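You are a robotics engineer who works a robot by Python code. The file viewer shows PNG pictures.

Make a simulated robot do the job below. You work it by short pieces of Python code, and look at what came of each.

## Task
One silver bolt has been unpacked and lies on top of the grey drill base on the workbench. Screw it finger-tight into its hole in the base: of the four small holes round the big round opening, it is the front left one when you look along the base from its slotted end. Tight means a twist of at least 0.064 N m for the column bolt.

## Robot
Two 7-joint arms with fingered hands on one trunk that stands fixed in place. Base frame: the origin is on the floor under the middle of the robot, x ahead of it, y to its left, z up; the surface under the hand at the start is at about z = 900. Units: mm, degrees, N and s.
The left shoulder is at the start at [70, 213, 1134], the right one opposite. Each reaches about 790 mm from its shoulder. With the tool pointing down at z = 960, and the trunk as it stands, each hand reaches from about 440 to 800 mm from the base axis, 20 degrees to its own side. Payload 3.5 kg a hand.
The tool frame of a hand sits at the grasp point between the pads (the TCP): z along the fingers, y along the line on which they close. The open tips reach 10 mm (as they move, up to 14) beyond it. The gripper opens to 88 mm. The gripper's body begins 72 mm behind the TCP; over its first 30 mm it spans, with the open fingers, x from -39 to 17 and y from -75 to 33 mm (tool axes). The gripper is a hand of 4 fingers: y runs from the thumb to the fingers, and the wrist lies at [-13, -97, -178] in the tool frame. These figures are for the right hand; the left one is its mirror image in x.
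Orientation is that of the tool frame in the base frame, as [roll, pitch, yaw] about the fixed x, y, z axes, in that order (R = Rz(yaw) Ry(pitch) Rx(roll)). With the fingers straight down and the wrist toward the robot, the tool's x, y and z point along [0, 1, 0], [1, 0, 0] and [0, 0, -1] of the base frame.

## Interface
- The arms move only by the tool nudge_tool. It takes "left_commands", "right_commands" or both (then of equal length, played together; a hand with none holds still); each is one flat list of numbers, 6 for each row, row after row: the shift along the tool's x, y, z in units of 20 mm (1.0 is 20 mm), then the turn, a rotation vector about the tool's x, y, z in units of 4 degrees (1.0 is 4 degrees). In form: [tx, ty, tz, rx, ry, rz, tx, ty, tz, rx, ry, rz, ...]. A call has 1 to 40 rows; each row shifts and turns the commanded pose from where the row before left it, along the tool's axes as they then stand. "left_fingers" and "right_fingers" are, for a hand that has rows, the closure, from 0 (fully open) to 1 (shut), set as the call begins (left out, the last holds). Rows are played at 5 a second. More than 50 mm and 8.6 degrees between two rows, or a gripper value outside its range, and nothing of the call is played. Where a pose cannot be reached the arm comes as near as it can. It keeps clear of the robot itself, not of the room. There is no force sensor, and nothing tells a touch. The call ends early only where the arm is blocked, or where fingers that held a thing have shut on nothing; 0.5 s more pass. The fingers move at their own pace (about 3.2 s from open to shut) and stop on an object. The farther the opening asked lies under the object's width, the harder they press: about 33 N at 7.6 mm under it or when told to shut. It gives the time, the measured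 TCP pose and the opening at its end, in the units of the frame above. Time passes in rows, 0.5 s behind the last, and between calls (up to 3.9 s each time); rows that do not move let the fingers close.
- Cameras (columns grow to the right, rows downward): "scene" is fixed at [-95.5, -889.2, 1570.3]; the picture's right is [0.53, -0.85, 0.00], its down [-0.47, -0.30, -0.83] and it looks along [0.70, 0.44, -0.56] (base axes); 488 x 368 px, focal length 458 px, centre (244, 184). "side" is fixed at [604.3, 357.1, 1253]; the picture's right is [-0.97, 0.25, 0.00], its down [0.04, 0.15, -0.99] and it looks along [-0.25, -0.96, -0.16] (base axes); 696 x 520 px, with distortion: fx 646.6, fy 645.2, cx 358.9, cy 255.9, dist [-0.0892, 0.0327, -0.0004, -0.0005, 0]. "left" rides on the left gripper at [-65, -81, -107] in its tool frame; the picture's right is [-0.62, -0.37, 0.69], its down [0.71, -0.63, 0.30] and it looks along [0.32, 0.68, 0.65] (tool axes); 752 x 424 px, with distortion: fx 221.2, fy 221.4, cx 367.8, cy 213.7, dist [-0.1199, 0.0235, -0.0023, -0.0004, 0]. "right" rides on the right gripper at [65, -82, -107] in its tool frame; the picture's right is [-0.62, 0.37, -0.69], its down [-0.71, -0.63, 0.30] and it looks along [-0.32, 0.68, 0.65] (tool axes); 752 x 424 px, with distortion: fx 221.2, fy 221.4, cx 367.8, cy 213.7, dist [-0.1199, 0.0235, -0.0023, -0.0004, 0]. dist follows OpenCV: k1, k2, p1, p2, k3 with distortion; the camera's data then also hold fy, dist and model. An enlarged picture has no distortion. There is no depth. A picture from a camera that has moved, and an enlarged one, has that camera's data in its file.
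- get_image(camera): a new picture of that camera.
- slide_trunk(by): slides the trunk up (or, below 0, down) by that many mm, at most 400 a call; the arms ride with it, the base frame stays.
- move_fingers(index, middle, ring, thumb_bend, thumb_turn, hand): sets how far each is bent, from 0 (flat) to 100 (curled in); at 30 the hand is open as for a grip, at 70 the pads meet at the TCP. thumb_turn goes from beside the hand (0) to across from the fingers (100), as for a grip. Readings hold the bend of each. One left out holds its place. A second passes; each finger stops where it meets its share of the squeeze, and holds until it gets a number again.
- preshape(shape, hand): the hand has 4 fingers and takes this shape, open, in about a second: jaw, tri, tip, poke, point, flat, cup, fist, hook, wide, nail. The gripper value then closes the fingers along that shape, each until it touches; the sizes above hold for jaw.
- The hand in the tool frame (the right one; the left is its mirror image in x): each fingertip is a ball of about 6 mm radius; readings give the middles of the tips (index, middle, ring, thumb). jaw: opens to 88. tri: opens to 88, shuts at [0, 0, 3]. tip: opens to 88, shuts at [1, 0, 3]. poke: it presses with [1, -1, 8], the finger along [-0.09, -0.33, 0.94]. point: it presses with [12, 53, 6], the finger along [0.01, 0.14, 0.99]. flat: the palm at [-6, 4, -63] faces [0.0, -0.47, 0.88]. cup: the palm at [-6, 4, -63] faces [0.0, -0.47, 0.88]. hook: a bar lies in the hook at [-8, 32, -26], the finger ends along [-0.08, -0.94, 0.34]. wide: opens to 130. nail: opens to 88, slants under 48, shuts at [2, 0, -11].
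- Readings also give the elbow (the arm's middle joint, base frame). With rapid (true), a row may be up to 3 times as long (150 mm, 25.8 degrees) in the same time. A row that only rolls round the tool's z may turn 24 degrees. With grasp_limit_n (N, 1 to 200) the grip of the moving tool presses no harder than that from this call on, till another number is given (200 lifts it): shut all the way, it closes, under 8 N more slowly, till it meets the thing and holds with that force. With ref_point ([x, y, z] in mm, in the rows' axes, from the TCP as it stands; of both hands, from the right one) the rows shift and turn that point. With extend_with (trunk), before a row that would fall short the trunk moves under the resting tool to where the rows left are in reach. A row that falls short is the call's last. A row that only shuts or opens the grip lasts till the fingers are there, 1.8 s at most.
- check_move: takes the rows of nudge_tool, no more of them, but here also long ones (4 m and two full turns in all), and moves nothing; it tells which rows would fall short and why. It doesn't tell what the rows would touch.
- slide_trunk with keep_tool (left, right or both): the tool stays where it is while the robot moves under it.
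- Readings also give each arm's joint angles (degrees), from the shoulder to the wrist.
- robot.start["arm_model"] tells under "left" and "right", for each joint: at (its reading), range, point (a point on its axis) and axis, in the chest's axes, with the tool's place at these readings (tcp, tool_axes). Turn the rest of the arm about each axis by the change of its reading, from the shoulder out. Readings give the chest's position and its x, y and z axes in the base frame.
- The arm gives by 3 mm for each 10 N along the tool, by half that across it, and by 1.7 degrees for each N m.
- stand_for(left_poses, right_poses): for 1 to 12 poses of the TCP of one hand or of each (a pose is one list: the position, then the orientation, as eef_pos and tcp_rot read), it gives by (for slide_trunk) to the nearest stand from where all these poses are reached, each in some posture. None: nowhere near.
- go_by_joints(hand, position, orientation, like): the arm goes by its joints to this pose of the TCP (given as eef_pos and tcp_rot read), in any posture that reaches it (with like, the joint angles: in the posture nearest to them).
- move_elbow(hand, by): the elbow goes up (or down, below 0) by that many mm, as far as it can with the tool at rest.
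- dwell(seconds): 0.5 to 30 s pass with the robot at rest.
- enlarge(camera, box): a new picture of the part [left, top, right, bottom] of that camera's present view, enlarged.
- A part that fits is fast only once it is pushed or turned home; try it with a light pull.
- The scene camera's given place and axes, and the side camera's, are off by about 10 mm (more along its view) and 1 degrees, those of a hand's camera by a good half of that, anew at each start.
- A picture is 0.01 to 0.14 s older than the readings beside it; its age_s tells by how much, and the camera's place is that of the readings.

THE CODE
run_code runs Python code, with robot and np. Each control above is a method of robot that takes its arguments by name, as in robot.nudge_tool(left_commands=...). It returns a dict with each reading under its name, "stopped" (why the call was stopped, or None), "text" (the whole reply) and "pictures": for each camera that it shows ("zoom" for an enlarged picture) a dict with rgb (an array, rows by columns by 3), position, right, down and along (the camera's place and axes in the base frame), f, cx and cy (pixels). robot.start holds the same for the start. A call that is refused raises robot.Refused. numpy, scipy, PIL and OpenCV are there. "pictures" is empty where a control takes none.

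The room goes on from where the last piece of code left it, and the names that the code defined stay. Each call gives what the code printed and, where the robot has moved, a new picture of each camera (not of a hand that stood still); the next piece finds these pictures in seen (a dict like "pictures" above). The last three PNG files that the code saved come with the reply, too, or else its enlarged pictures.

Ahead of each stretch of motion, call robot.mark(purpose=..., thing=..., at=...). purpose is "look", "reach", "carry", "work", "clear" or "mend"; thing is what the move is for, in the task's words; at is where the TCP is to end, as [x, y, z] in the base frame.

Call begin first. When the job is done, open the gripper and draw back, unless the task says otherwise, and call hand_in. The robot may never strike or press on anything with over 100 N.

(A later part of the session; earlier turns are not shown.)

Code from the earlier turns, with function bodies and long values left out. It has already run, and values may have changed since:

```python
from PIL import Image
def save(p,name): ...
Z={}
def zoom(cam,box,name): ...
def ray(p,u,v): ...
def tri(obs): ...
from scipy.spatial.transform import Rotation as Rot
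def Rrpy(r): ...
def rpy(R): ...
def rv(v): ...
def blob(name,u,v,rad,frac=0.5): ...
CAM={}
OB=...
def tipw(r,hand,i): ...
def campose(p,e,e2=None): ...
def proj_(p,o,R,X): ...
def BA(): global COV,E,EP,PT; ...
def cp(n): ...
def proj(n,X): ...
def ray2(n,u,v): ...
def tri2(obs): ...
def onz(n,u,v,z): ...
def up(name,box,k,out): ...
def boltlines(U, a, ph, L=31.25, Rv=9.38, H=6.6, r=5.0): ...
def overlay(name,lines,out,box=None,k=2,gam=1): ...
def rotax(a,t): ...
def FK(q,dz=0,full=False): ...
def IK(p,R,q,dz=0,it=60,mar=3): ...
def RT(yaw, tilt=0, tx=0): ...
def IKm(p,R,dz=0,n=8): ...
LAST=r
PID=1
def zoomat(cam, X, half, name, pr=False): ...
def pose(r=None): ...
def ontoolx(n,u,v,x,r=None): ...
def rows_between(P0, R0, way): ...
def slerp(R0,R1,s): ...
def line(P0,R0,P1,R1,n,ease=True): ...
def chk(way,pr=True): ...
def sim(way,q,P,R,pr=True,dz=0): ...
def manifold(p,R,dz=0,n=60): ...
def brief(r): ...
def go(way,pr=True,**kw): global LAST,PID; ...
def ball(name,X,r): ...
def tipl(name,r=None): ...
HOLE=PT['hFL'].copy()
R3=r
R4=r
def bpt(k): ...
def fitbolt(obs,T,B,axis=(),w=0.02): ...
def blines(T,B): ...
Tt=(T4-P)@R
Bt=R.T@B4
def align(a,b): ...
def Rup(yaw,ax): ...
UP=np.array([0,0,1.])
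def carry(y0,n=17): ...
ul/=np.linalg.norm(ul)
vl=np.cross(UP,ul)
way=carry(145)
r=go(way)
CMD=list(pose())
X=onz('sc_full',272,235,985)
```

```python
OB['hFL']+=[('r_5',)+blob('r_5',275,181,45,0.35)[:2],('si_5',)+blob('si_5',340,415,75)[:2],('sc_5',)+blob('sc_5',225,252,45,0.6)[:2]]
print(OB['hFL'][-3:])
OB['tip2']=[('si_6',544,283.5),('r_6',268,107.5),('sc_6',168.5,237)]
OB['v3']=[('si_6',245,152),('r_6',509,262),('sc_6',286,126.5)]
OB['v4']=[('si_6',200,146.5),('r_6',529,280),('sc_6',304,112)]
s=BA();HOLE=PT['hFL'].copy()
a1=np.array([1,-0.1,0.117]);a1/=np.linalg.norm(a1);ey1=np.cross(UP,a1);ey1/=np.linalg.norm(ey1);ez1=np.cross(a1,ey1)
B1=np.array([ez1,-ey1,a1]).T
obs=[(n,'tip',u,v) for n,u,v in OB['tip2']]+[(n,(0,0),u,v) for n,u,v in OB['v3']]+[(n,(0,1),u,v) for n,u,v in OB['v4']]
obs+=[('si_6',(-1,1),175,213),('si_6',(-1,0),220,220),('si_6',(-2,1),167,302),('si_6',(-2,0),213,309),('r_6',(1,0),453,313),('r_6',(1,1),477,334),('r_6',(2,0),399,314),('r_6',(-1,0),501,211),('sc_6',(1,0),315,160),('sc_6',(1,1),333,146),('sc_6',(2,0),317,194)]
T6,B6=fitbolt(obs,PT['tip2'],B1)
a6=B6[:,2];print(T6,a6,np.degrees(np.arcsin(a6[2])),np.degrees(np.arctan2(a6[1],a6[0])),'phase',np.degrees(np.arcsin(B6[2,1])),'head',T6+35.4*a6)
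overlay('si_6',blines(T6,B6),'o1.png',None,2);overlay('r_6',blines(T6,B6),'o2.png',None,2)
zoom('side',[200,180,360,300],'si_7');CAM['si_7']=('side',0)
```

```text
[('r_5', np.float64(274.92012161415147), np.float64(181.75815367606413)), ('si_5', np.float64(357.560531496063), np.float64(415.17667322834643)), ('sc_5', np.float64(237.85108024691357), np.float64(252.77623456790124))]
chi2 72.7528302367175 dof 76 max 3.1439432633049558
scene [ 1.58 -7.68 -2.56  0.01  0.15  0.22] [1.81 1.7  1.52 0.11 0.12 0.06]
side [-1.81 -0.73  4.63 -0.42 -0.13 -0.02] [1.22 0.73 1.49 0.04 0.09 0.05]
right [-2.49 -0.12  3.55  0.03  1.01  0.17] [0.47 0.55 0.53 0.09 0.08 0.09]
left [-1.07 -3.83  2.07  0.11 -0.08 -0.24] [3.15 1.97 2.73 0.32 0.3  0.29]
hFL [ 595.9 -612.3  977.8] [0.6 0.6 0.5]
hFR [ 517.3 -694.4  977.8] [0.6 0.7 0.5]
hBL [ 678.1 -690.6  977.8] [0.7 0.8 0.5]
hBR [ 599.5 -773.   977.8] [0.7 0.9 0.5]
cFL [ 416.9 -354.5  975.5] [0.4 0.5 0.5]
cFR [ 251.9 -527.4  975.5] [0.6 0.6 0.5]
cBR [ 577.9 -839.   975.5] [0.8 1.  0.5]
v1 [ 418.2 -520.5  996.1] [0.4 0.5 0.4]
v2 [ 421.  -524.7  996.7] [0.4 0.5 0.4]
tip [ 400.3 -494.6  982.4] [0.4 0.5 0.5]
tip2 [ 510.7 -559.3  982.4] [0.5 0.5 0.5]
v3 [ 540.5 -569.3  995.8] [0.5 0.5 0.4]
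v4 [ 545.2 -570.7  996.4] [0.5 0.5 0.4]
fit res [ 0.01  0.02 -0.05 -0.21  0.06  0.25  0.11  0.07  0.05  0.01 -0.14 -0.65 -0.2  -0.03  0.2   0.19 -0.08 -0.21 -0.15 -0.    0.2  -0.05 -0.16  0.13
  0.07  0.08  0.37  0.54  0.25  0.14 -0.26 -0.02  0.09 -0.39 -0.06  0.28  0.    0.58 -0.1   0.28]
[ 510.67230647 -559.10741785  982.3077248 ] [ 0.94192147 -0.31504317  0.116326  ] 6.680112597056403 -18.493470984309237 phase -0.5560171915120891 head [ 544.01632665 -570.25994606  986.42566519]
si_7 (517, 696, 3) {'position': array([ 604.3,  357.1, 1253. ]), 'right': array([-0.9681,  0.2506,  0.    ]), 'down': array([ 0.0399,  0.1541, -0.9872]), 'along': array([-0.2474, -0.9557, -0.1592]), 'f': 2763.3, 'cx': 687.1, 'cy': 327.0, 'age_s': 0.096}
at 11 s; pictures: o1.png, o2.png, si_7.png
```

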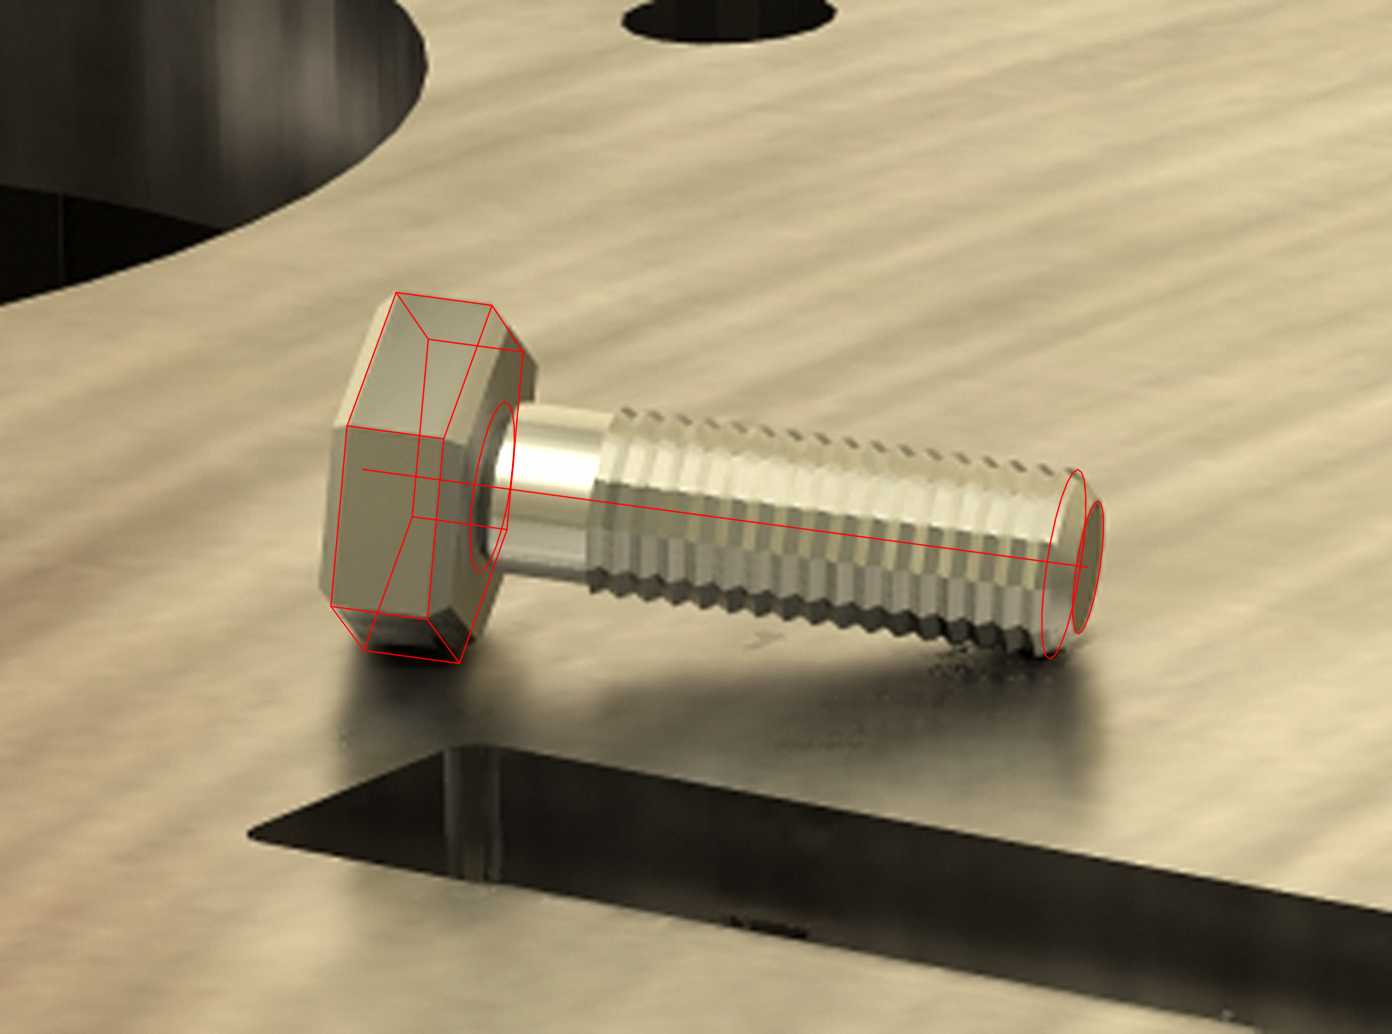

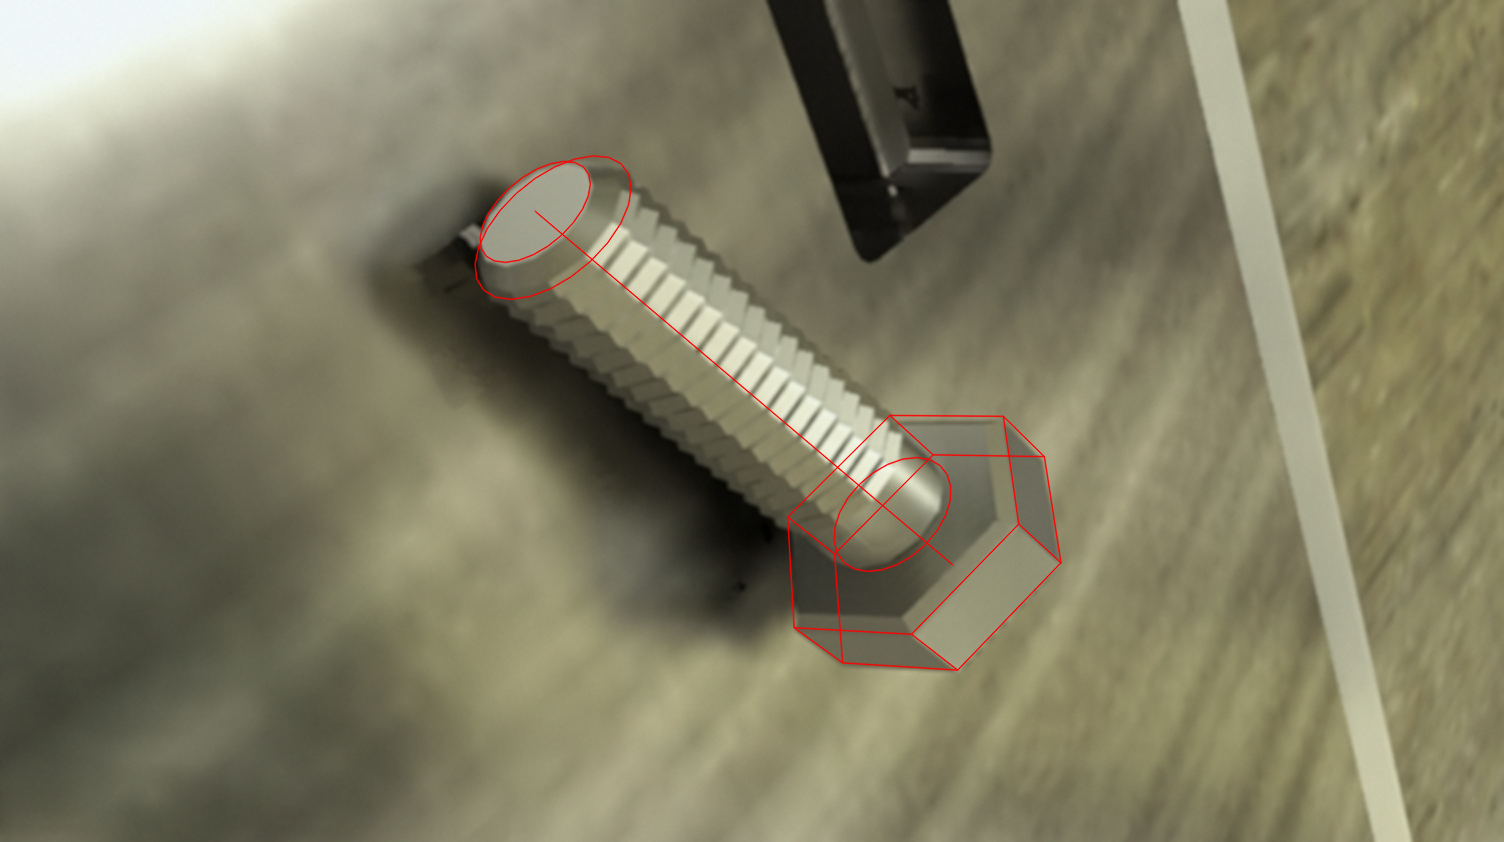

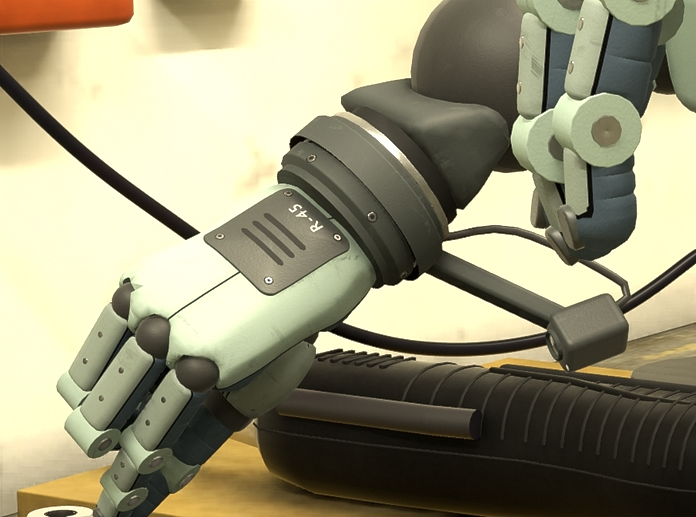

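```python
P,R=pose(R4)
for nm,o in(('idxDIP',[('si_4',258,216.5),('r_4',469,4)]),('thIP',[('si_4',454,113),('r_4',378.5,311)]),('idx',[('si_4',297,300),('r_4',416,121)]),('th',[('si_4',422,255),('r_4',345,310)])):
    t=tri2(o);print(nm,t,((t[0]-P)@R).round(1))
P,R=pose(R3)
for nm,o in(('thIP',[('si_3',487,103),('r_3',330.5,360)]),):
    t=tri2(o);print(nm,t,((t[0]-P)@R).round(1))
HC6=T6+35.4*a6
for yaw in(-18.5,161.5):
    print(yaw,[t for t in range(-60,65,5) if IKm(HC6+3*UP,RT(yaw,t),0,6)[1]<0.5])
for X in (HC6,np.array([500,-540,987.]),np.array([460,-540,987.])):
  print(X)
  for t in(-40,-30,0,30,45):
    print(t,[y for y in range(-90,220,10) if IKm(X+3*UP,RT(y,t),0,4)[1]<0.5])
P,R=pose()
zoomat('side',P,25,'si_8');zoomat('right',P,50,'r_8')
a=np.asarray(Z['r_8']['rgb']).astype(float)/255;Image.fromarray((255*a**0.5).astype(np.uint8)).save('r_8.png')
up('si_4',(200,150,520,400),4,'o1.png')
```

```text
idxDIP (array([ 434.34, -512.13, 1001.73]), [0.46, 0.46]) [ 8.3 16.6 -7.8]
thIP (array([ 403.56, -539.37, 1005.67]), [0.66, 0.66]) [  5.9 -24.2 -13.9]
idx (array([ 428.25, -517.3 ,  988.99]), [0.2, 0.2]) [1.  8.6 2.7]
th (array([ 408.87, -533.2 ,  988.9 ]), [0.3, 0.3]) [ -1.  -16.4   1.6]
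thIP (array([ 397.96, -541.38, 1005.79]), [0.18, 0.18]) [  6.7 -31.1 -12.9]
-18.5 [-60, -55, -50, -45, -40, -35, -30, -25, -20, -15, -10, -5, 0, 5, 10]
161.5 [20, 25, 30, 35, 40, 45, 50, 55, 60]
[ 544.01632665 -570.25994606  986.42566519]
-40 [-80, -70, -60, -50, -40, -30, -20, -10, 0, 10, 20, 30, 40, 50, 60, 70, 80]
-30 [-70, -60, -50, -40, -30, -20, -10, 0, 10, 20, 30, 40, 50, 60, 70, 80]
0 [-30, -20, -10, 0, 10, 20, 30, 40, 50, 60, 70, 80, 90, 100, 110, 120]
30 [10, 20, 30, 40, 50, 60, 70, 80, 90, 100, 110, 120, 130, 140, 150, 160, 170]
45 [30, 40, 50, 60, 70, 80, 90, 100, 110, 120, 130, 140, 150, 160, 170, 180]
[ 500. -540.  987.]
-40 [-90, -80, -70, -60, -50, -40, -30, -20, -10, 0, 10, 20, 30, 40, 50, 60, 70, 80, 90, 100]
-30 [-90, -80, -70, -60, -50, -40, -30, -20, -10, 0, 10, 20, 30, 40, 50, 60, 70, 80, 90, 100, 110]
0 [-70, -60, -50, -40, -30, -20, -10, 0, 10, 20, 30, 40, 50, 60, 70, 80, 90, 100, 110, 120, 130, 140, 150, 160]
30 [-10, 0, 10, 20, 30, 40, 50, 60, 70, 80, 90, 100, 110, 120, 130, 140, 150, 160, 170, 180, 190, 200]
45 [10, 20, 30, 40, 50, 60, 70, 80, 90, 100, 110, 120, 130, 140, 150, 160, 170, 180, 190, 200]
[ 460. -540.  987.]
-40 [-90, -80, -70, -60, -50, -40, -30, -20, -10, 0, 10, 20, 30, 40, 50, 60, 70, 80, 90, 100, 110]
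-30 [-90, -80, -70, -60, -50, -40, -30, -20, -10, 0, 10, 20, 30, 40, 50, 60, 70, 80, 90, 100, 110, 120]
0 [-90, -80, -70, -60, -50, -40, -30, -20, -10, 0, 10, 20, 30, 40, 50, 60, 70, 80, 90, 100, 110, 120, 130, 140, 150, 160, 170, 180]
30 [-30, -20, -10, 0, 10, 20, 30, 40, 50, 60, 70, 80, 90, 100, 110, 120, 130, 140, 150, 160, 170, 180, 190, 200, 210]
45 [-10, 0, 10, 20, 30, 40, 50, 60, 70, 80, 90, 100, 110, 120, 130, 140, 150, 160, 170, 180, 190, 200, 210]
at 11 s; pictures: si_8.png, r_8.png, o1.png
```

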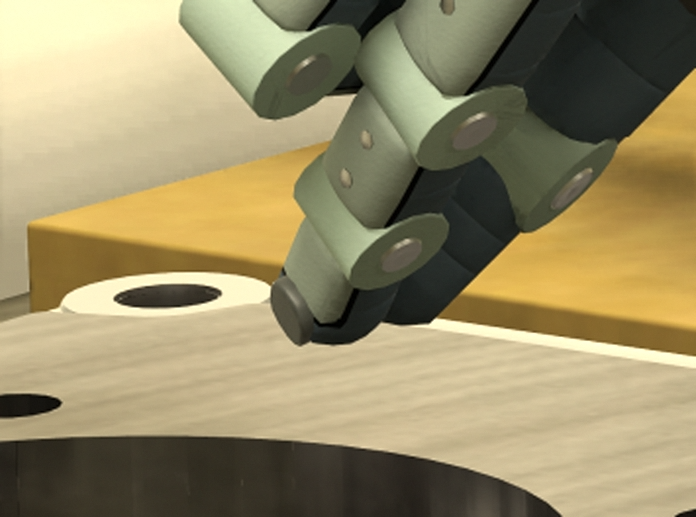

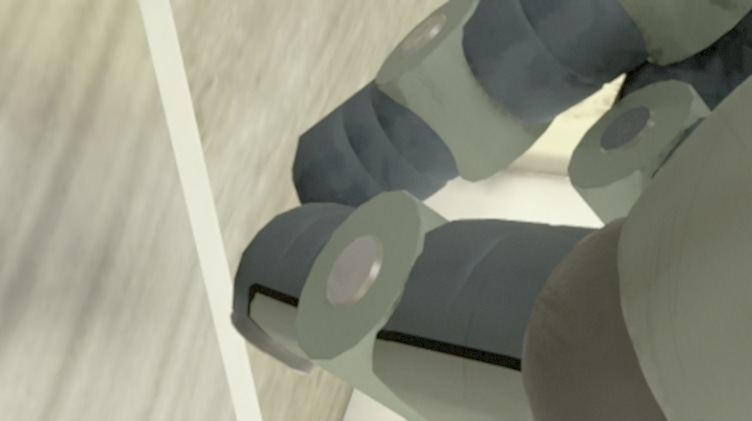

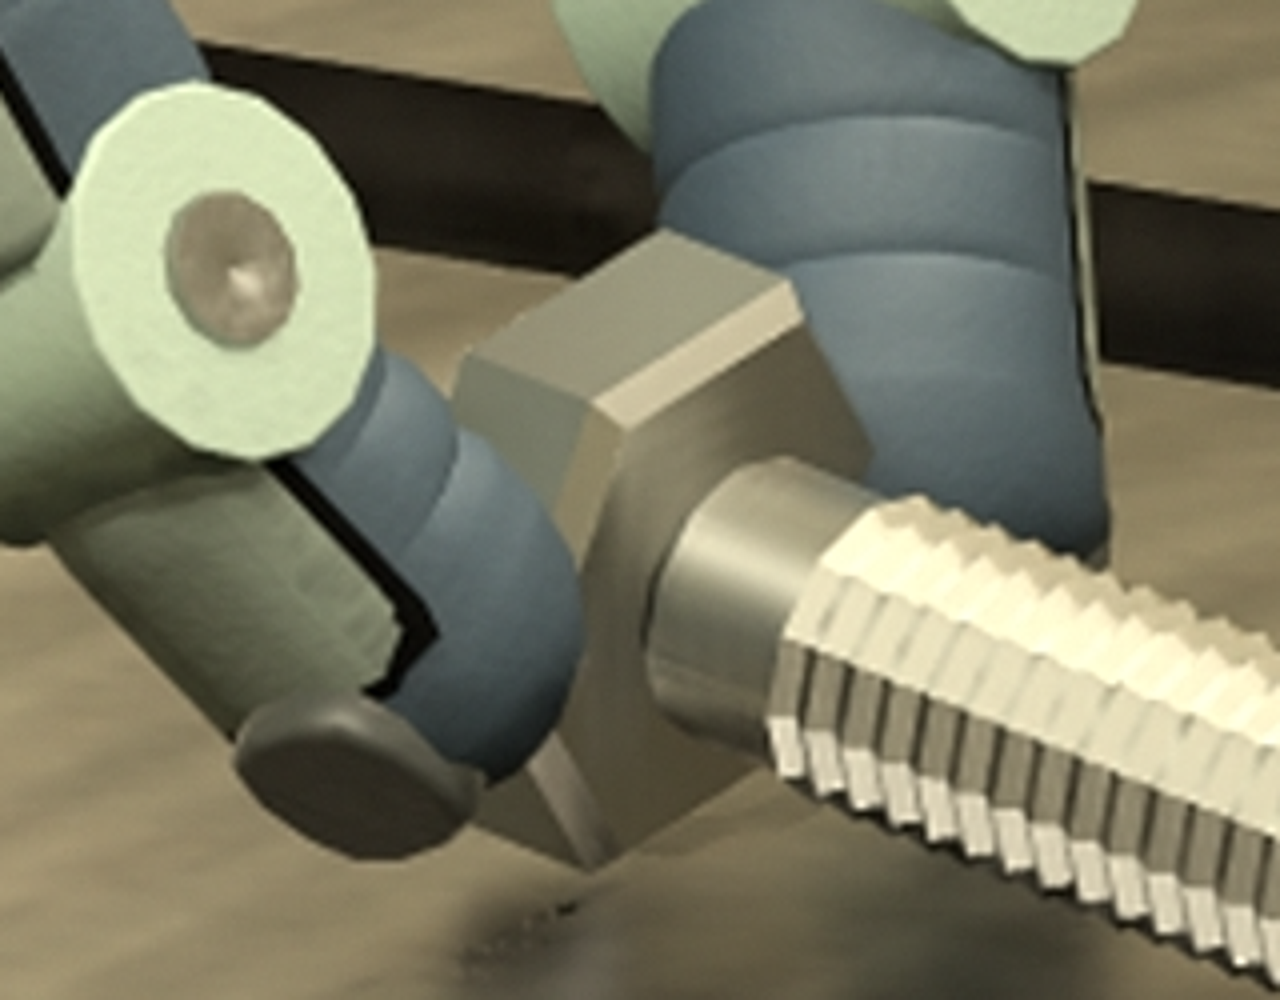

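```python
PIN=np.array([0.2,-0.8,2.6])
def seg_to(P1,R1,n): return line(CMD[0],CMD[1],P1,R1,n)
for t in (30,38,44):
    Rg=RT(161.5,t);Pg=HC6-Rg@PIN
    X=np.array([520,-590,987.])
    print(t);chk(seg_to(Pg+12*UP,Rg,7)+[(Pg,Rg),(Pg+5*UP,Rg),(X+5*UP,RT(85,t)),(X,RT(85,t)),(X,RT(85,-38)),(X+40*UP,RT(85,-38)),(HOLE+45*UP,RT(125,45)),(HOLE+25*UP,RT(125,45)),(HOLE+25*UP,RT(60,45))])
Rg=RT(-18.5,5);Pg=HC6-Rg@PIN
chk([(Pg+30*UP,Rg),(Pg,Rg),(Pg+30*UP,Rg),(HOLE+45*UP,RT(-10,-75))])
```

```text
30
every row is in reach
38
every row is in reach
44
every row is in reach
every row is in reach
at 11 s; pictures: scene, side
```

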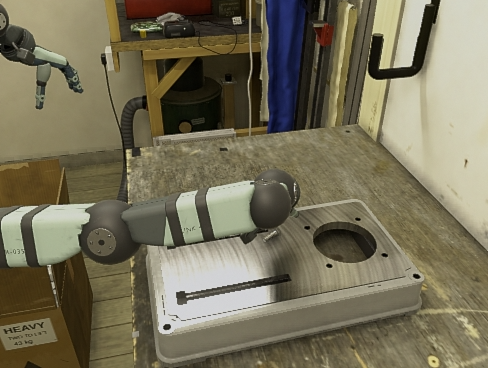

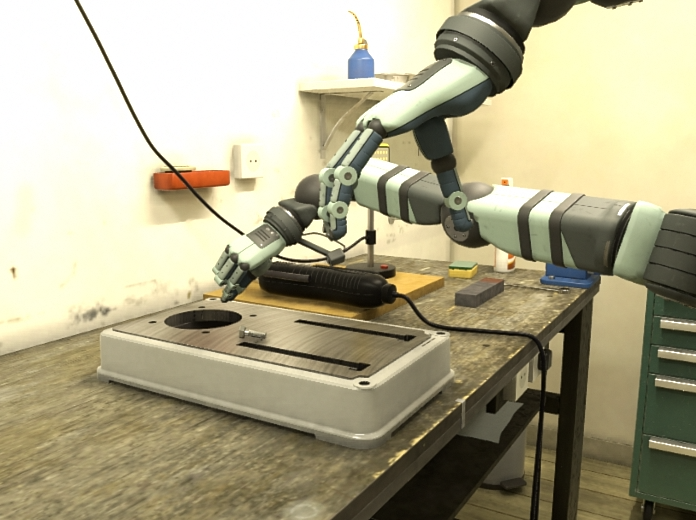

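```python
Rg=RT(161.5,34);Pg=HC6-Rg@PIN
robot.mark(purpose='mend',thing='silver bolt',at=[float(x) for x in Pg.round(0)])
def arc(P1,R1,n,h0=0,h1=0,P0=None,R0=None):
    P0=CMD[0] if P0 is None else P0;R0=CMD[1] if R0 is None else R0;way=[]
    for k in range(1,n+1):
        u=k/n;s=0.3*u+0.7*(3*u*u-2*u**3);p=P0+(P1-P0)*s
        p[2]=(1-u)**3*P0[2]+3*(1-u)**2*u*(P0[2]+h0)+3*(1-u)*u*u*(P1[2]+h1)+u**3*P1[2]
        way.append((p,slerp(R0,R1,s)))
    return way
r=go(arc(Pg+10*UP,Rg,8,0,14),right_fingers=0.67);R9=r
X=HC6+5*UP-8*a6
zoomat('side',X,25,'si_9');zoomat('right',X,60,'r_9');zoomat('scene',X,25,'sc_9')
def ov(n,T,B,out,k=2,gam=1): overlay(n,(blines(T,B) if T is not None else [])+tipl(n),out,None,k,gam)
def tipl(name,r=None): r=r or LAST; return [ball(name,tipw(r,'right',0),5.7),ball(name,tipw(r,'right',3),6.7)]
ov('si_9',T6,B6,'o1.png');ov('r_9',T6,B6,'o2.png',2,0.7);ov('sc_9',T6,B6,'o3.png',2,0.7)
```

```text
t 13.5 stop None pos [542.1, -568.6, 998.6] rot [180.0, 34.2, 161.6] w 28.6
  tips [0.3, 20.2, 2.9] [0.0, -20.9, 2.1] bend [56.0, 93.0, 95.0, 57.0, 100.0] q [113.9, 58.3, -1.5, 28.1, -67.0, -57.0, -76.7] chest [3.1, -3.0, 1132.8]
  err [-0.9  0.5 -0.1] [-0.06 -0.19  0.1 ]
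at 14 s; pictures: scene, right, side, o1.png, o2.png, o3.png
```

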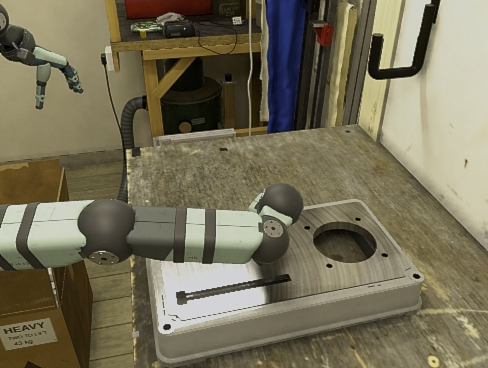

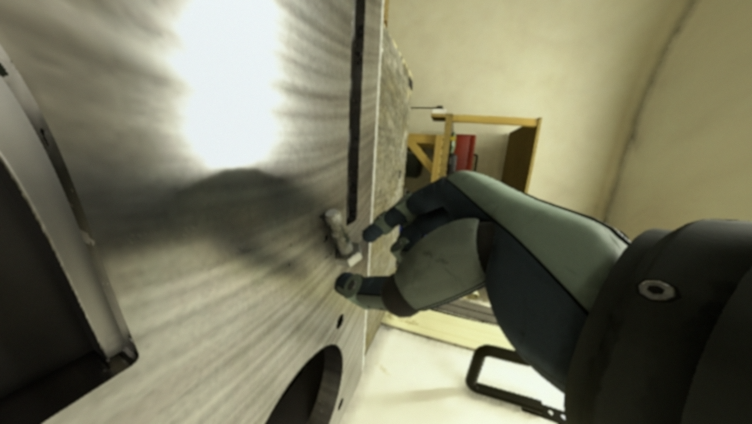

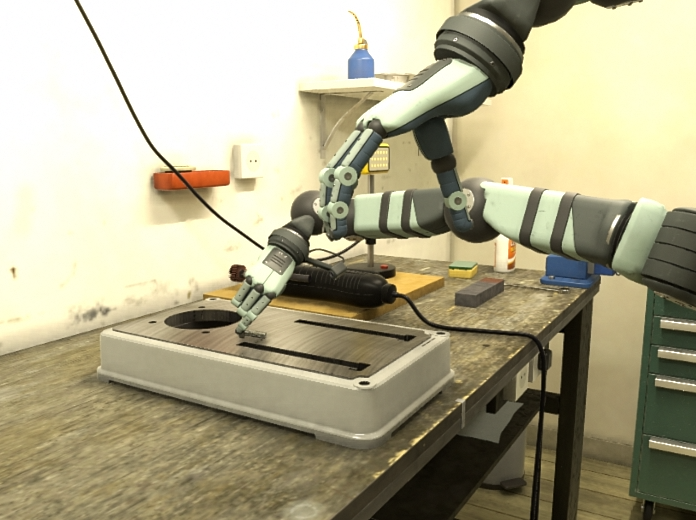

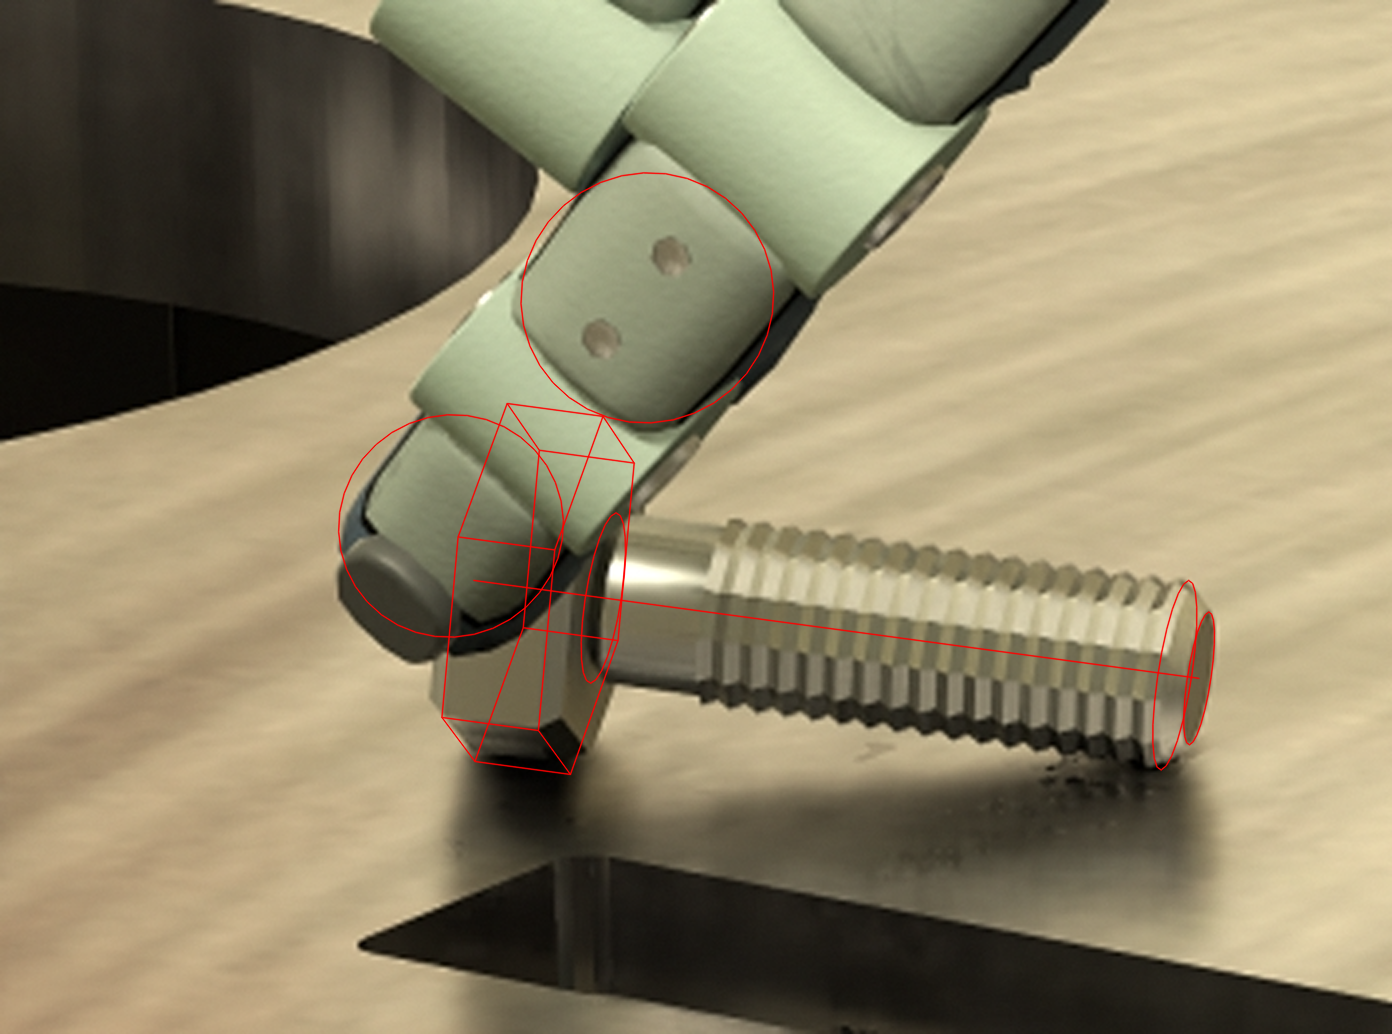

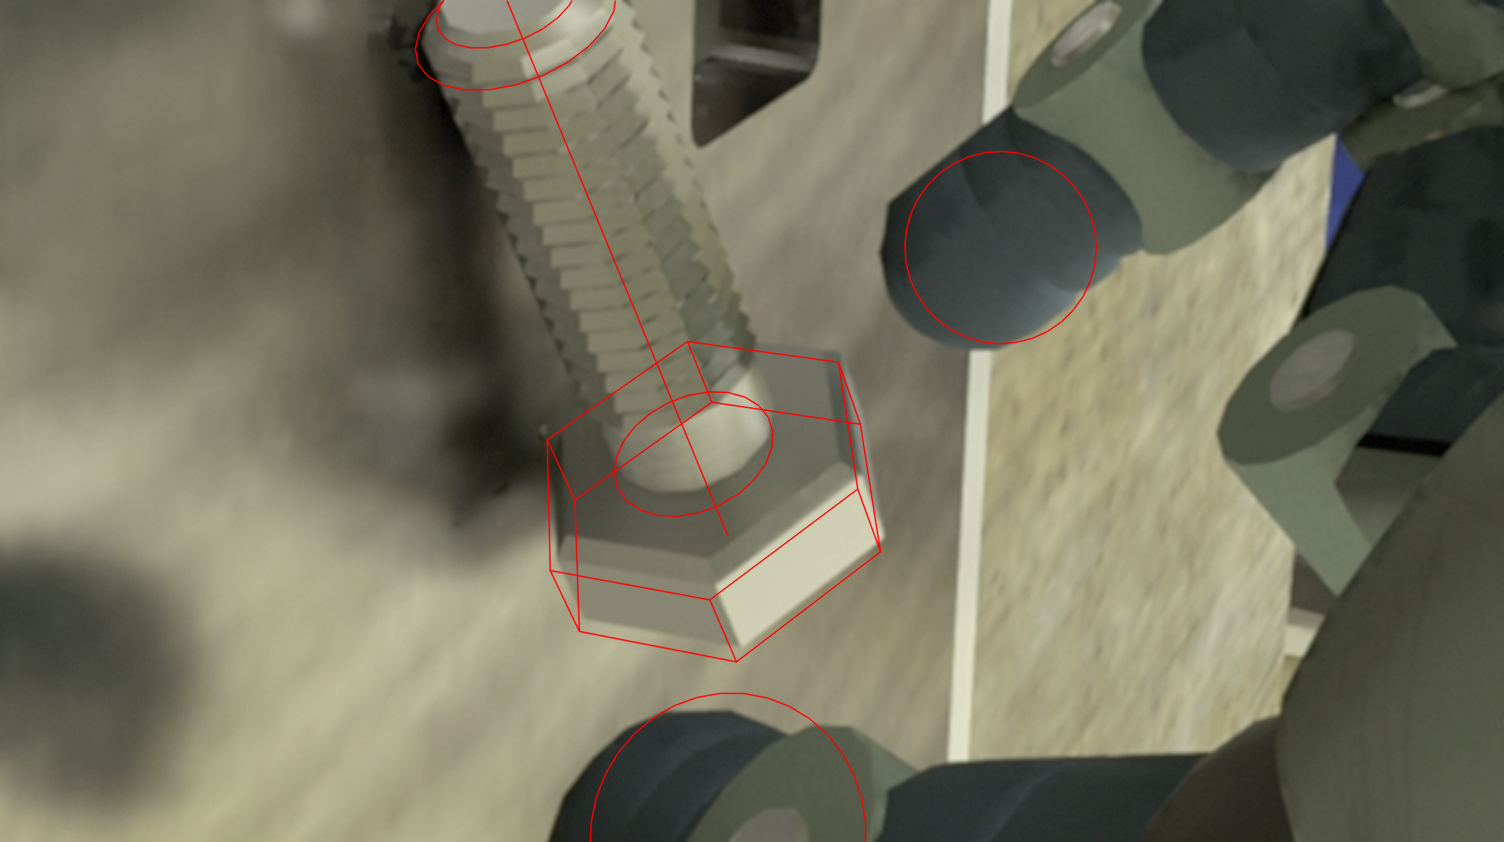

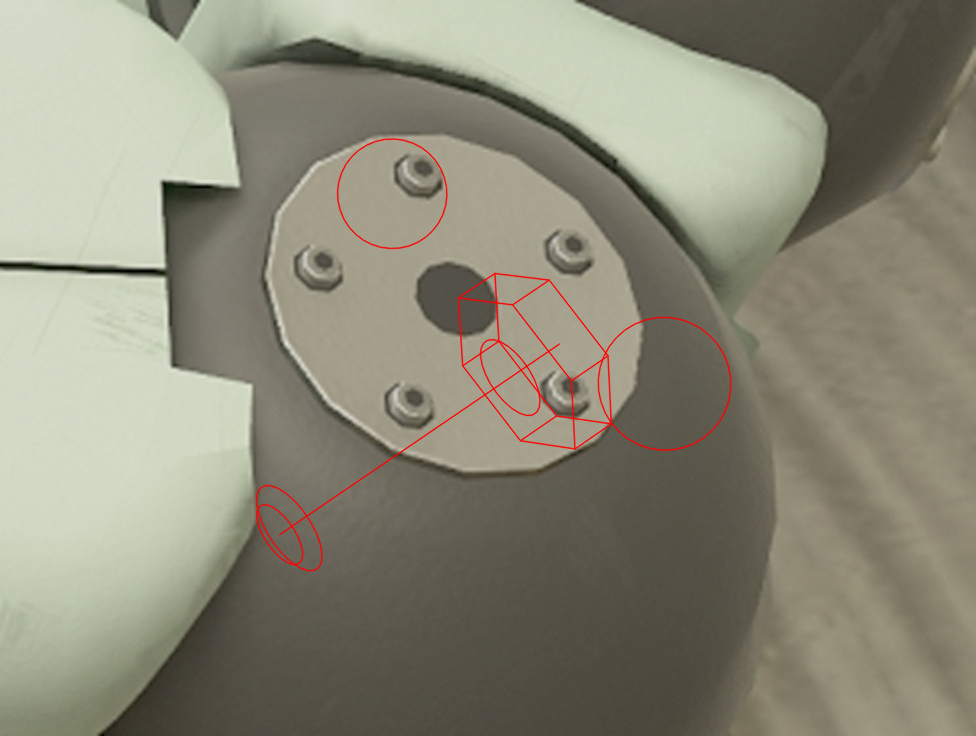

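```python
ey=np.cross(UP,a6);ey/=np.linalg.norm(ey);ah=np.cross(ey,UP)
F=np.array([ah,ey,UP]).T
ti=tri2([('si_9',227,270),('r_9',487.5,132)]);print(ti,((ti[0]-HC6)@F).round(2))
for i in(0,3): print(((tipw(LAST,'right',i)-HC6)@F).round(2))
```

```text
(array([ 549.59, -551.32,  994.88]), [0.03, 0.03]) [-0.72 19.73  8.45]
[-0.99 21.17  9.61]
[ -1.13 -19.93  10.44]
at 14 s; pictures: none, as the robot has not moved
```

```python
r=go(seg_to(CMD[0]+0.9*ah+0.3*ey-8.2*UP,CMD[1],3),right_fingers=0.74)
r=go([tuple(CMD)],right_fingers=1.0,grasp_limit_n=4);R10=r
X=HC6-10*a6
zoomat('side',X,25,'si_10');zoomat('right',X,70,'r_10')
ov('si_10',T6,B6,'o1.png');ov('r_10',T6,B6,'o2.png',2,0.7)
```

```text
t 14.4 stop None pos [543.9, -570.1, 989.9] rot [180.0, 34.2, 161.6] w 22.2
  tips [0.2, 16.4, 2.8] [0.7, -18.8, 2.7] bend [60.0, 93.0, 95.0, 60.0, 100.0] q [112.5, 58.4, -0.6, 28.3, -65.9, -56.5, -78.2] chest [3.1, -2.9, 1132.8]
  err [-0.1 -1.  -0.6] [-0.06 -0.19  0.1 ]
t 15.5 stop None pos [543.7, -569.2, 990.9] rot [180.0, 34.2, 161.6] w 12.8
  tips [0.1, 14.6, 2.9] [0.1, -13.9, 2.7] bend [62.0, 96.0, 97.0, 65.0, 100.0] q [112.6, 58.4, -0.7, 28.3, -65.9, -56.5, -78.1] chest [3.0, -2.8, 1132.9]
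  err [-0.3 -0.1  0.4] [-0.06 -0.19  0.1 ]
at 16 s; pictures: scene, right, side, r_10.png, o1.png, o2.png
```

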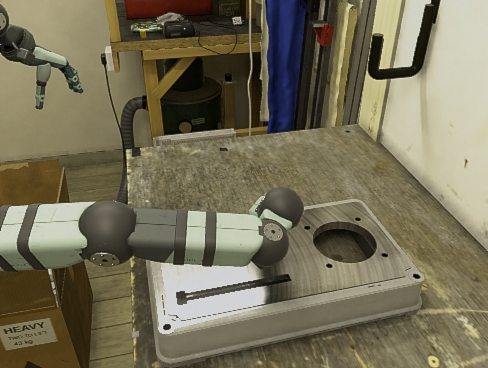

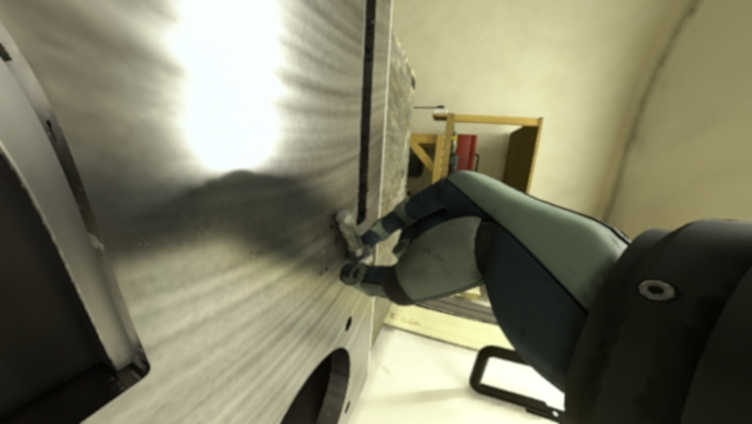

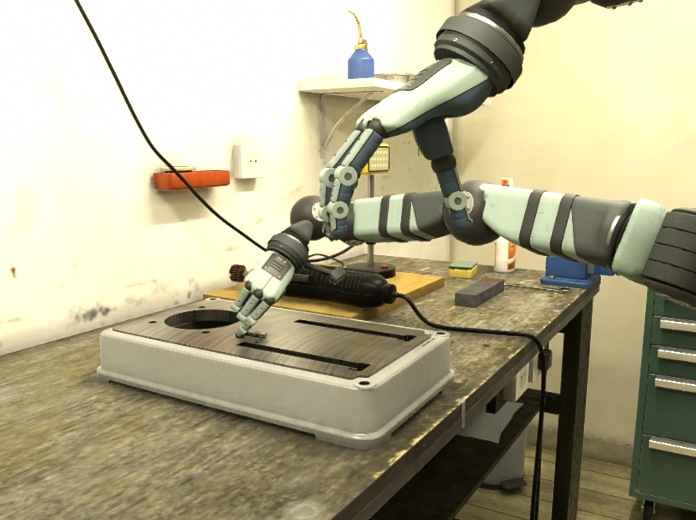

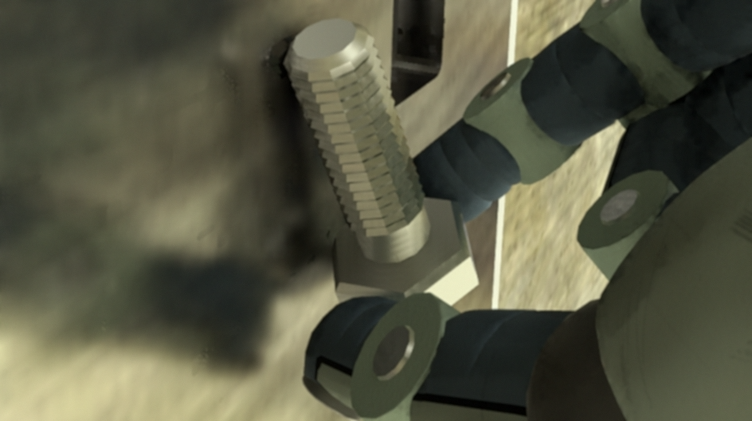

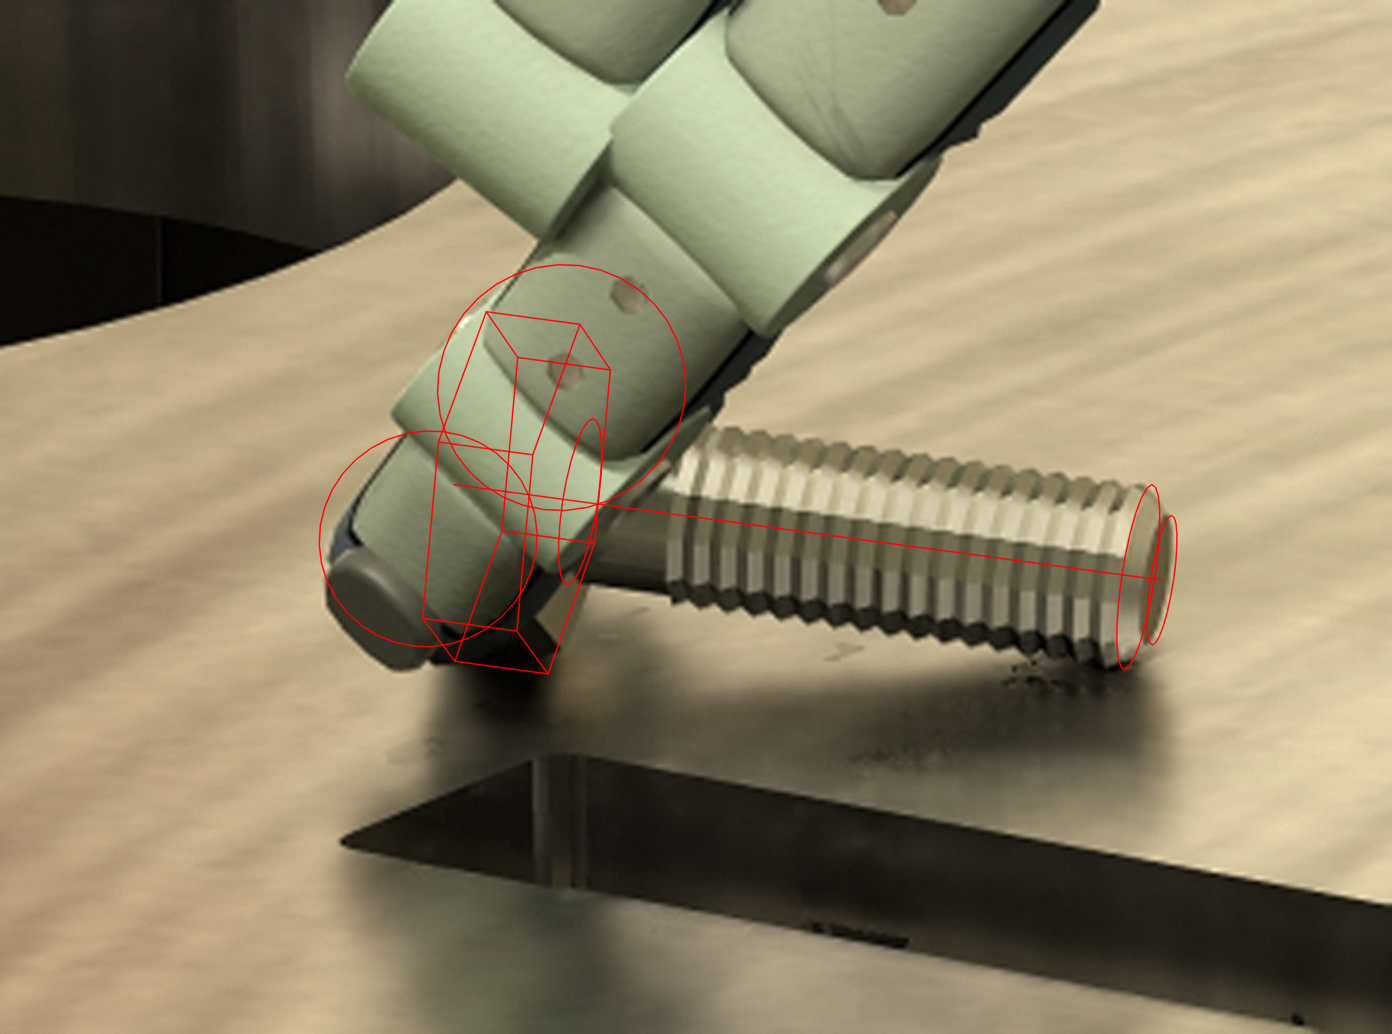

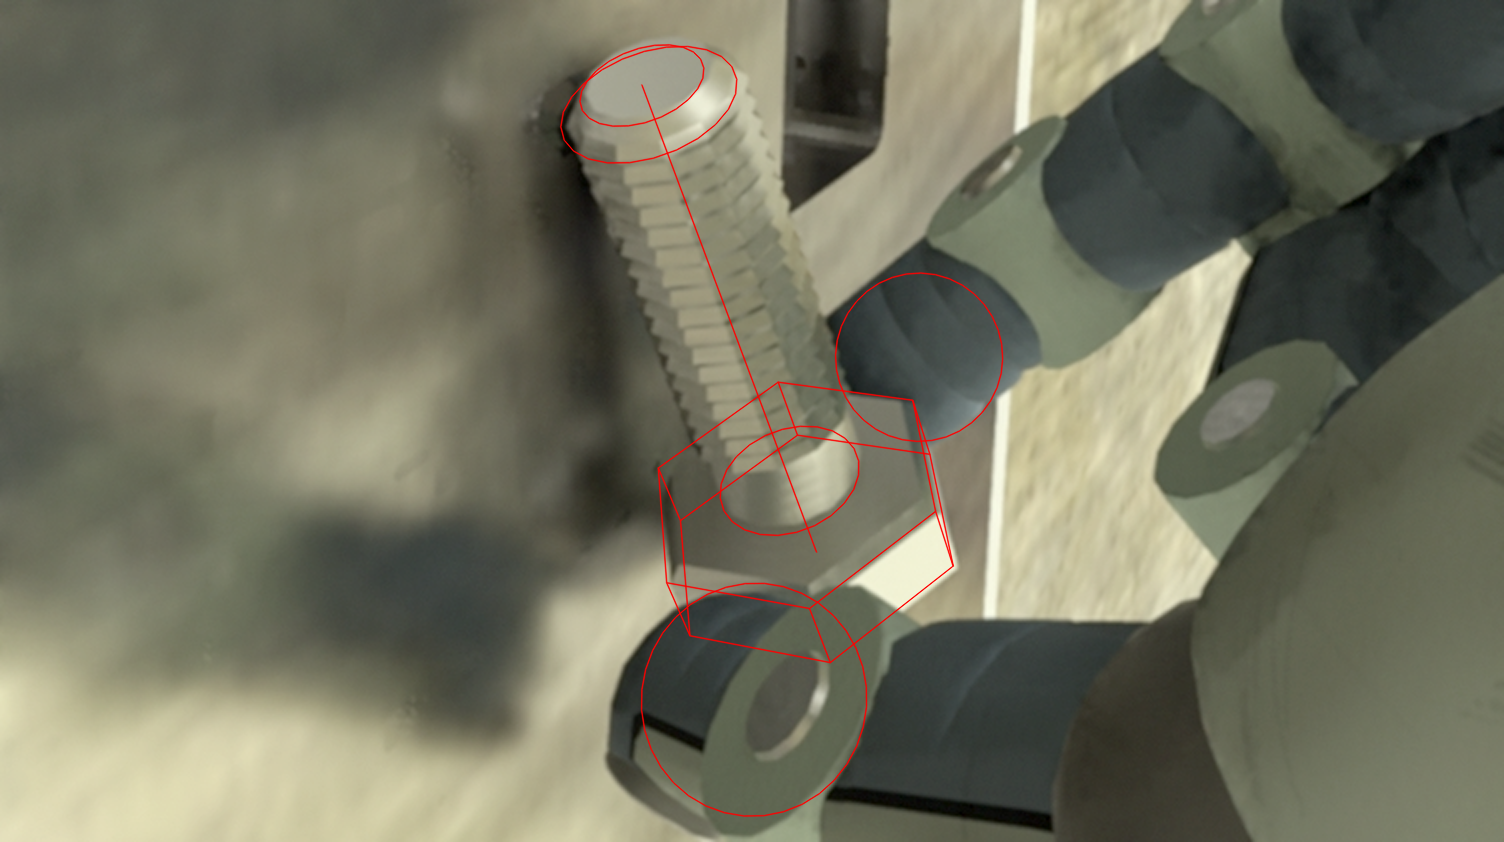

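```python
def hz(name,box=[296,200,416,300]):
    z=robot.enlarge(camera='right',box=box)['pictures']['zoom'];Z[name]=z;CAM[name]=('right',PID);return z
def gam(n,g=0.6): return (255*(np.asarray(Z[n]['rgb'])/255.)**g).astype(np.uint8)
hz('h_10')
X1=HC6+[-8,-6,7]
R1=RT(140,34)
P1=CMD[0]+Rg@PIN-HC6+X1-R1@PIN
robot.mark(purpose='mend',thing='silver bolt',at=[520.,-590.,989.])
r=go([(CMD[0]+4*UP,CMD[1])]+line(CMD[0]+4*UP,CMD[1],P1,R1,4));R11=r
hz('h_11');zoomat('side',X1-10*a6,25,'si_11')
Image.fromarray(np.vstack([gam('h_10'),gam('h_11')])).resize((1128,1263)).save('o1.png')
```

```text
t 17.9 stop None pos [536.3, -574.4, 997.4] rot [179.8, 34.2, 139.8] w 10.3
  tips [1.1, 9.6, 3.0] [-0.1, -9.8, 1.7] bend [66.0, 97.0, 99.0, 66.0, 100.0] q [129.7, 35.9, -52.5, 61.9, -67.5, -10.5, -68.1] chest [2.8, -2.4, 1132.4]
  err [-0.2  0.4 -0.1] [-0.   -0.26 -0.09]
at 18 s; pictures: scene, right, side, si_11.png, o1.png
```

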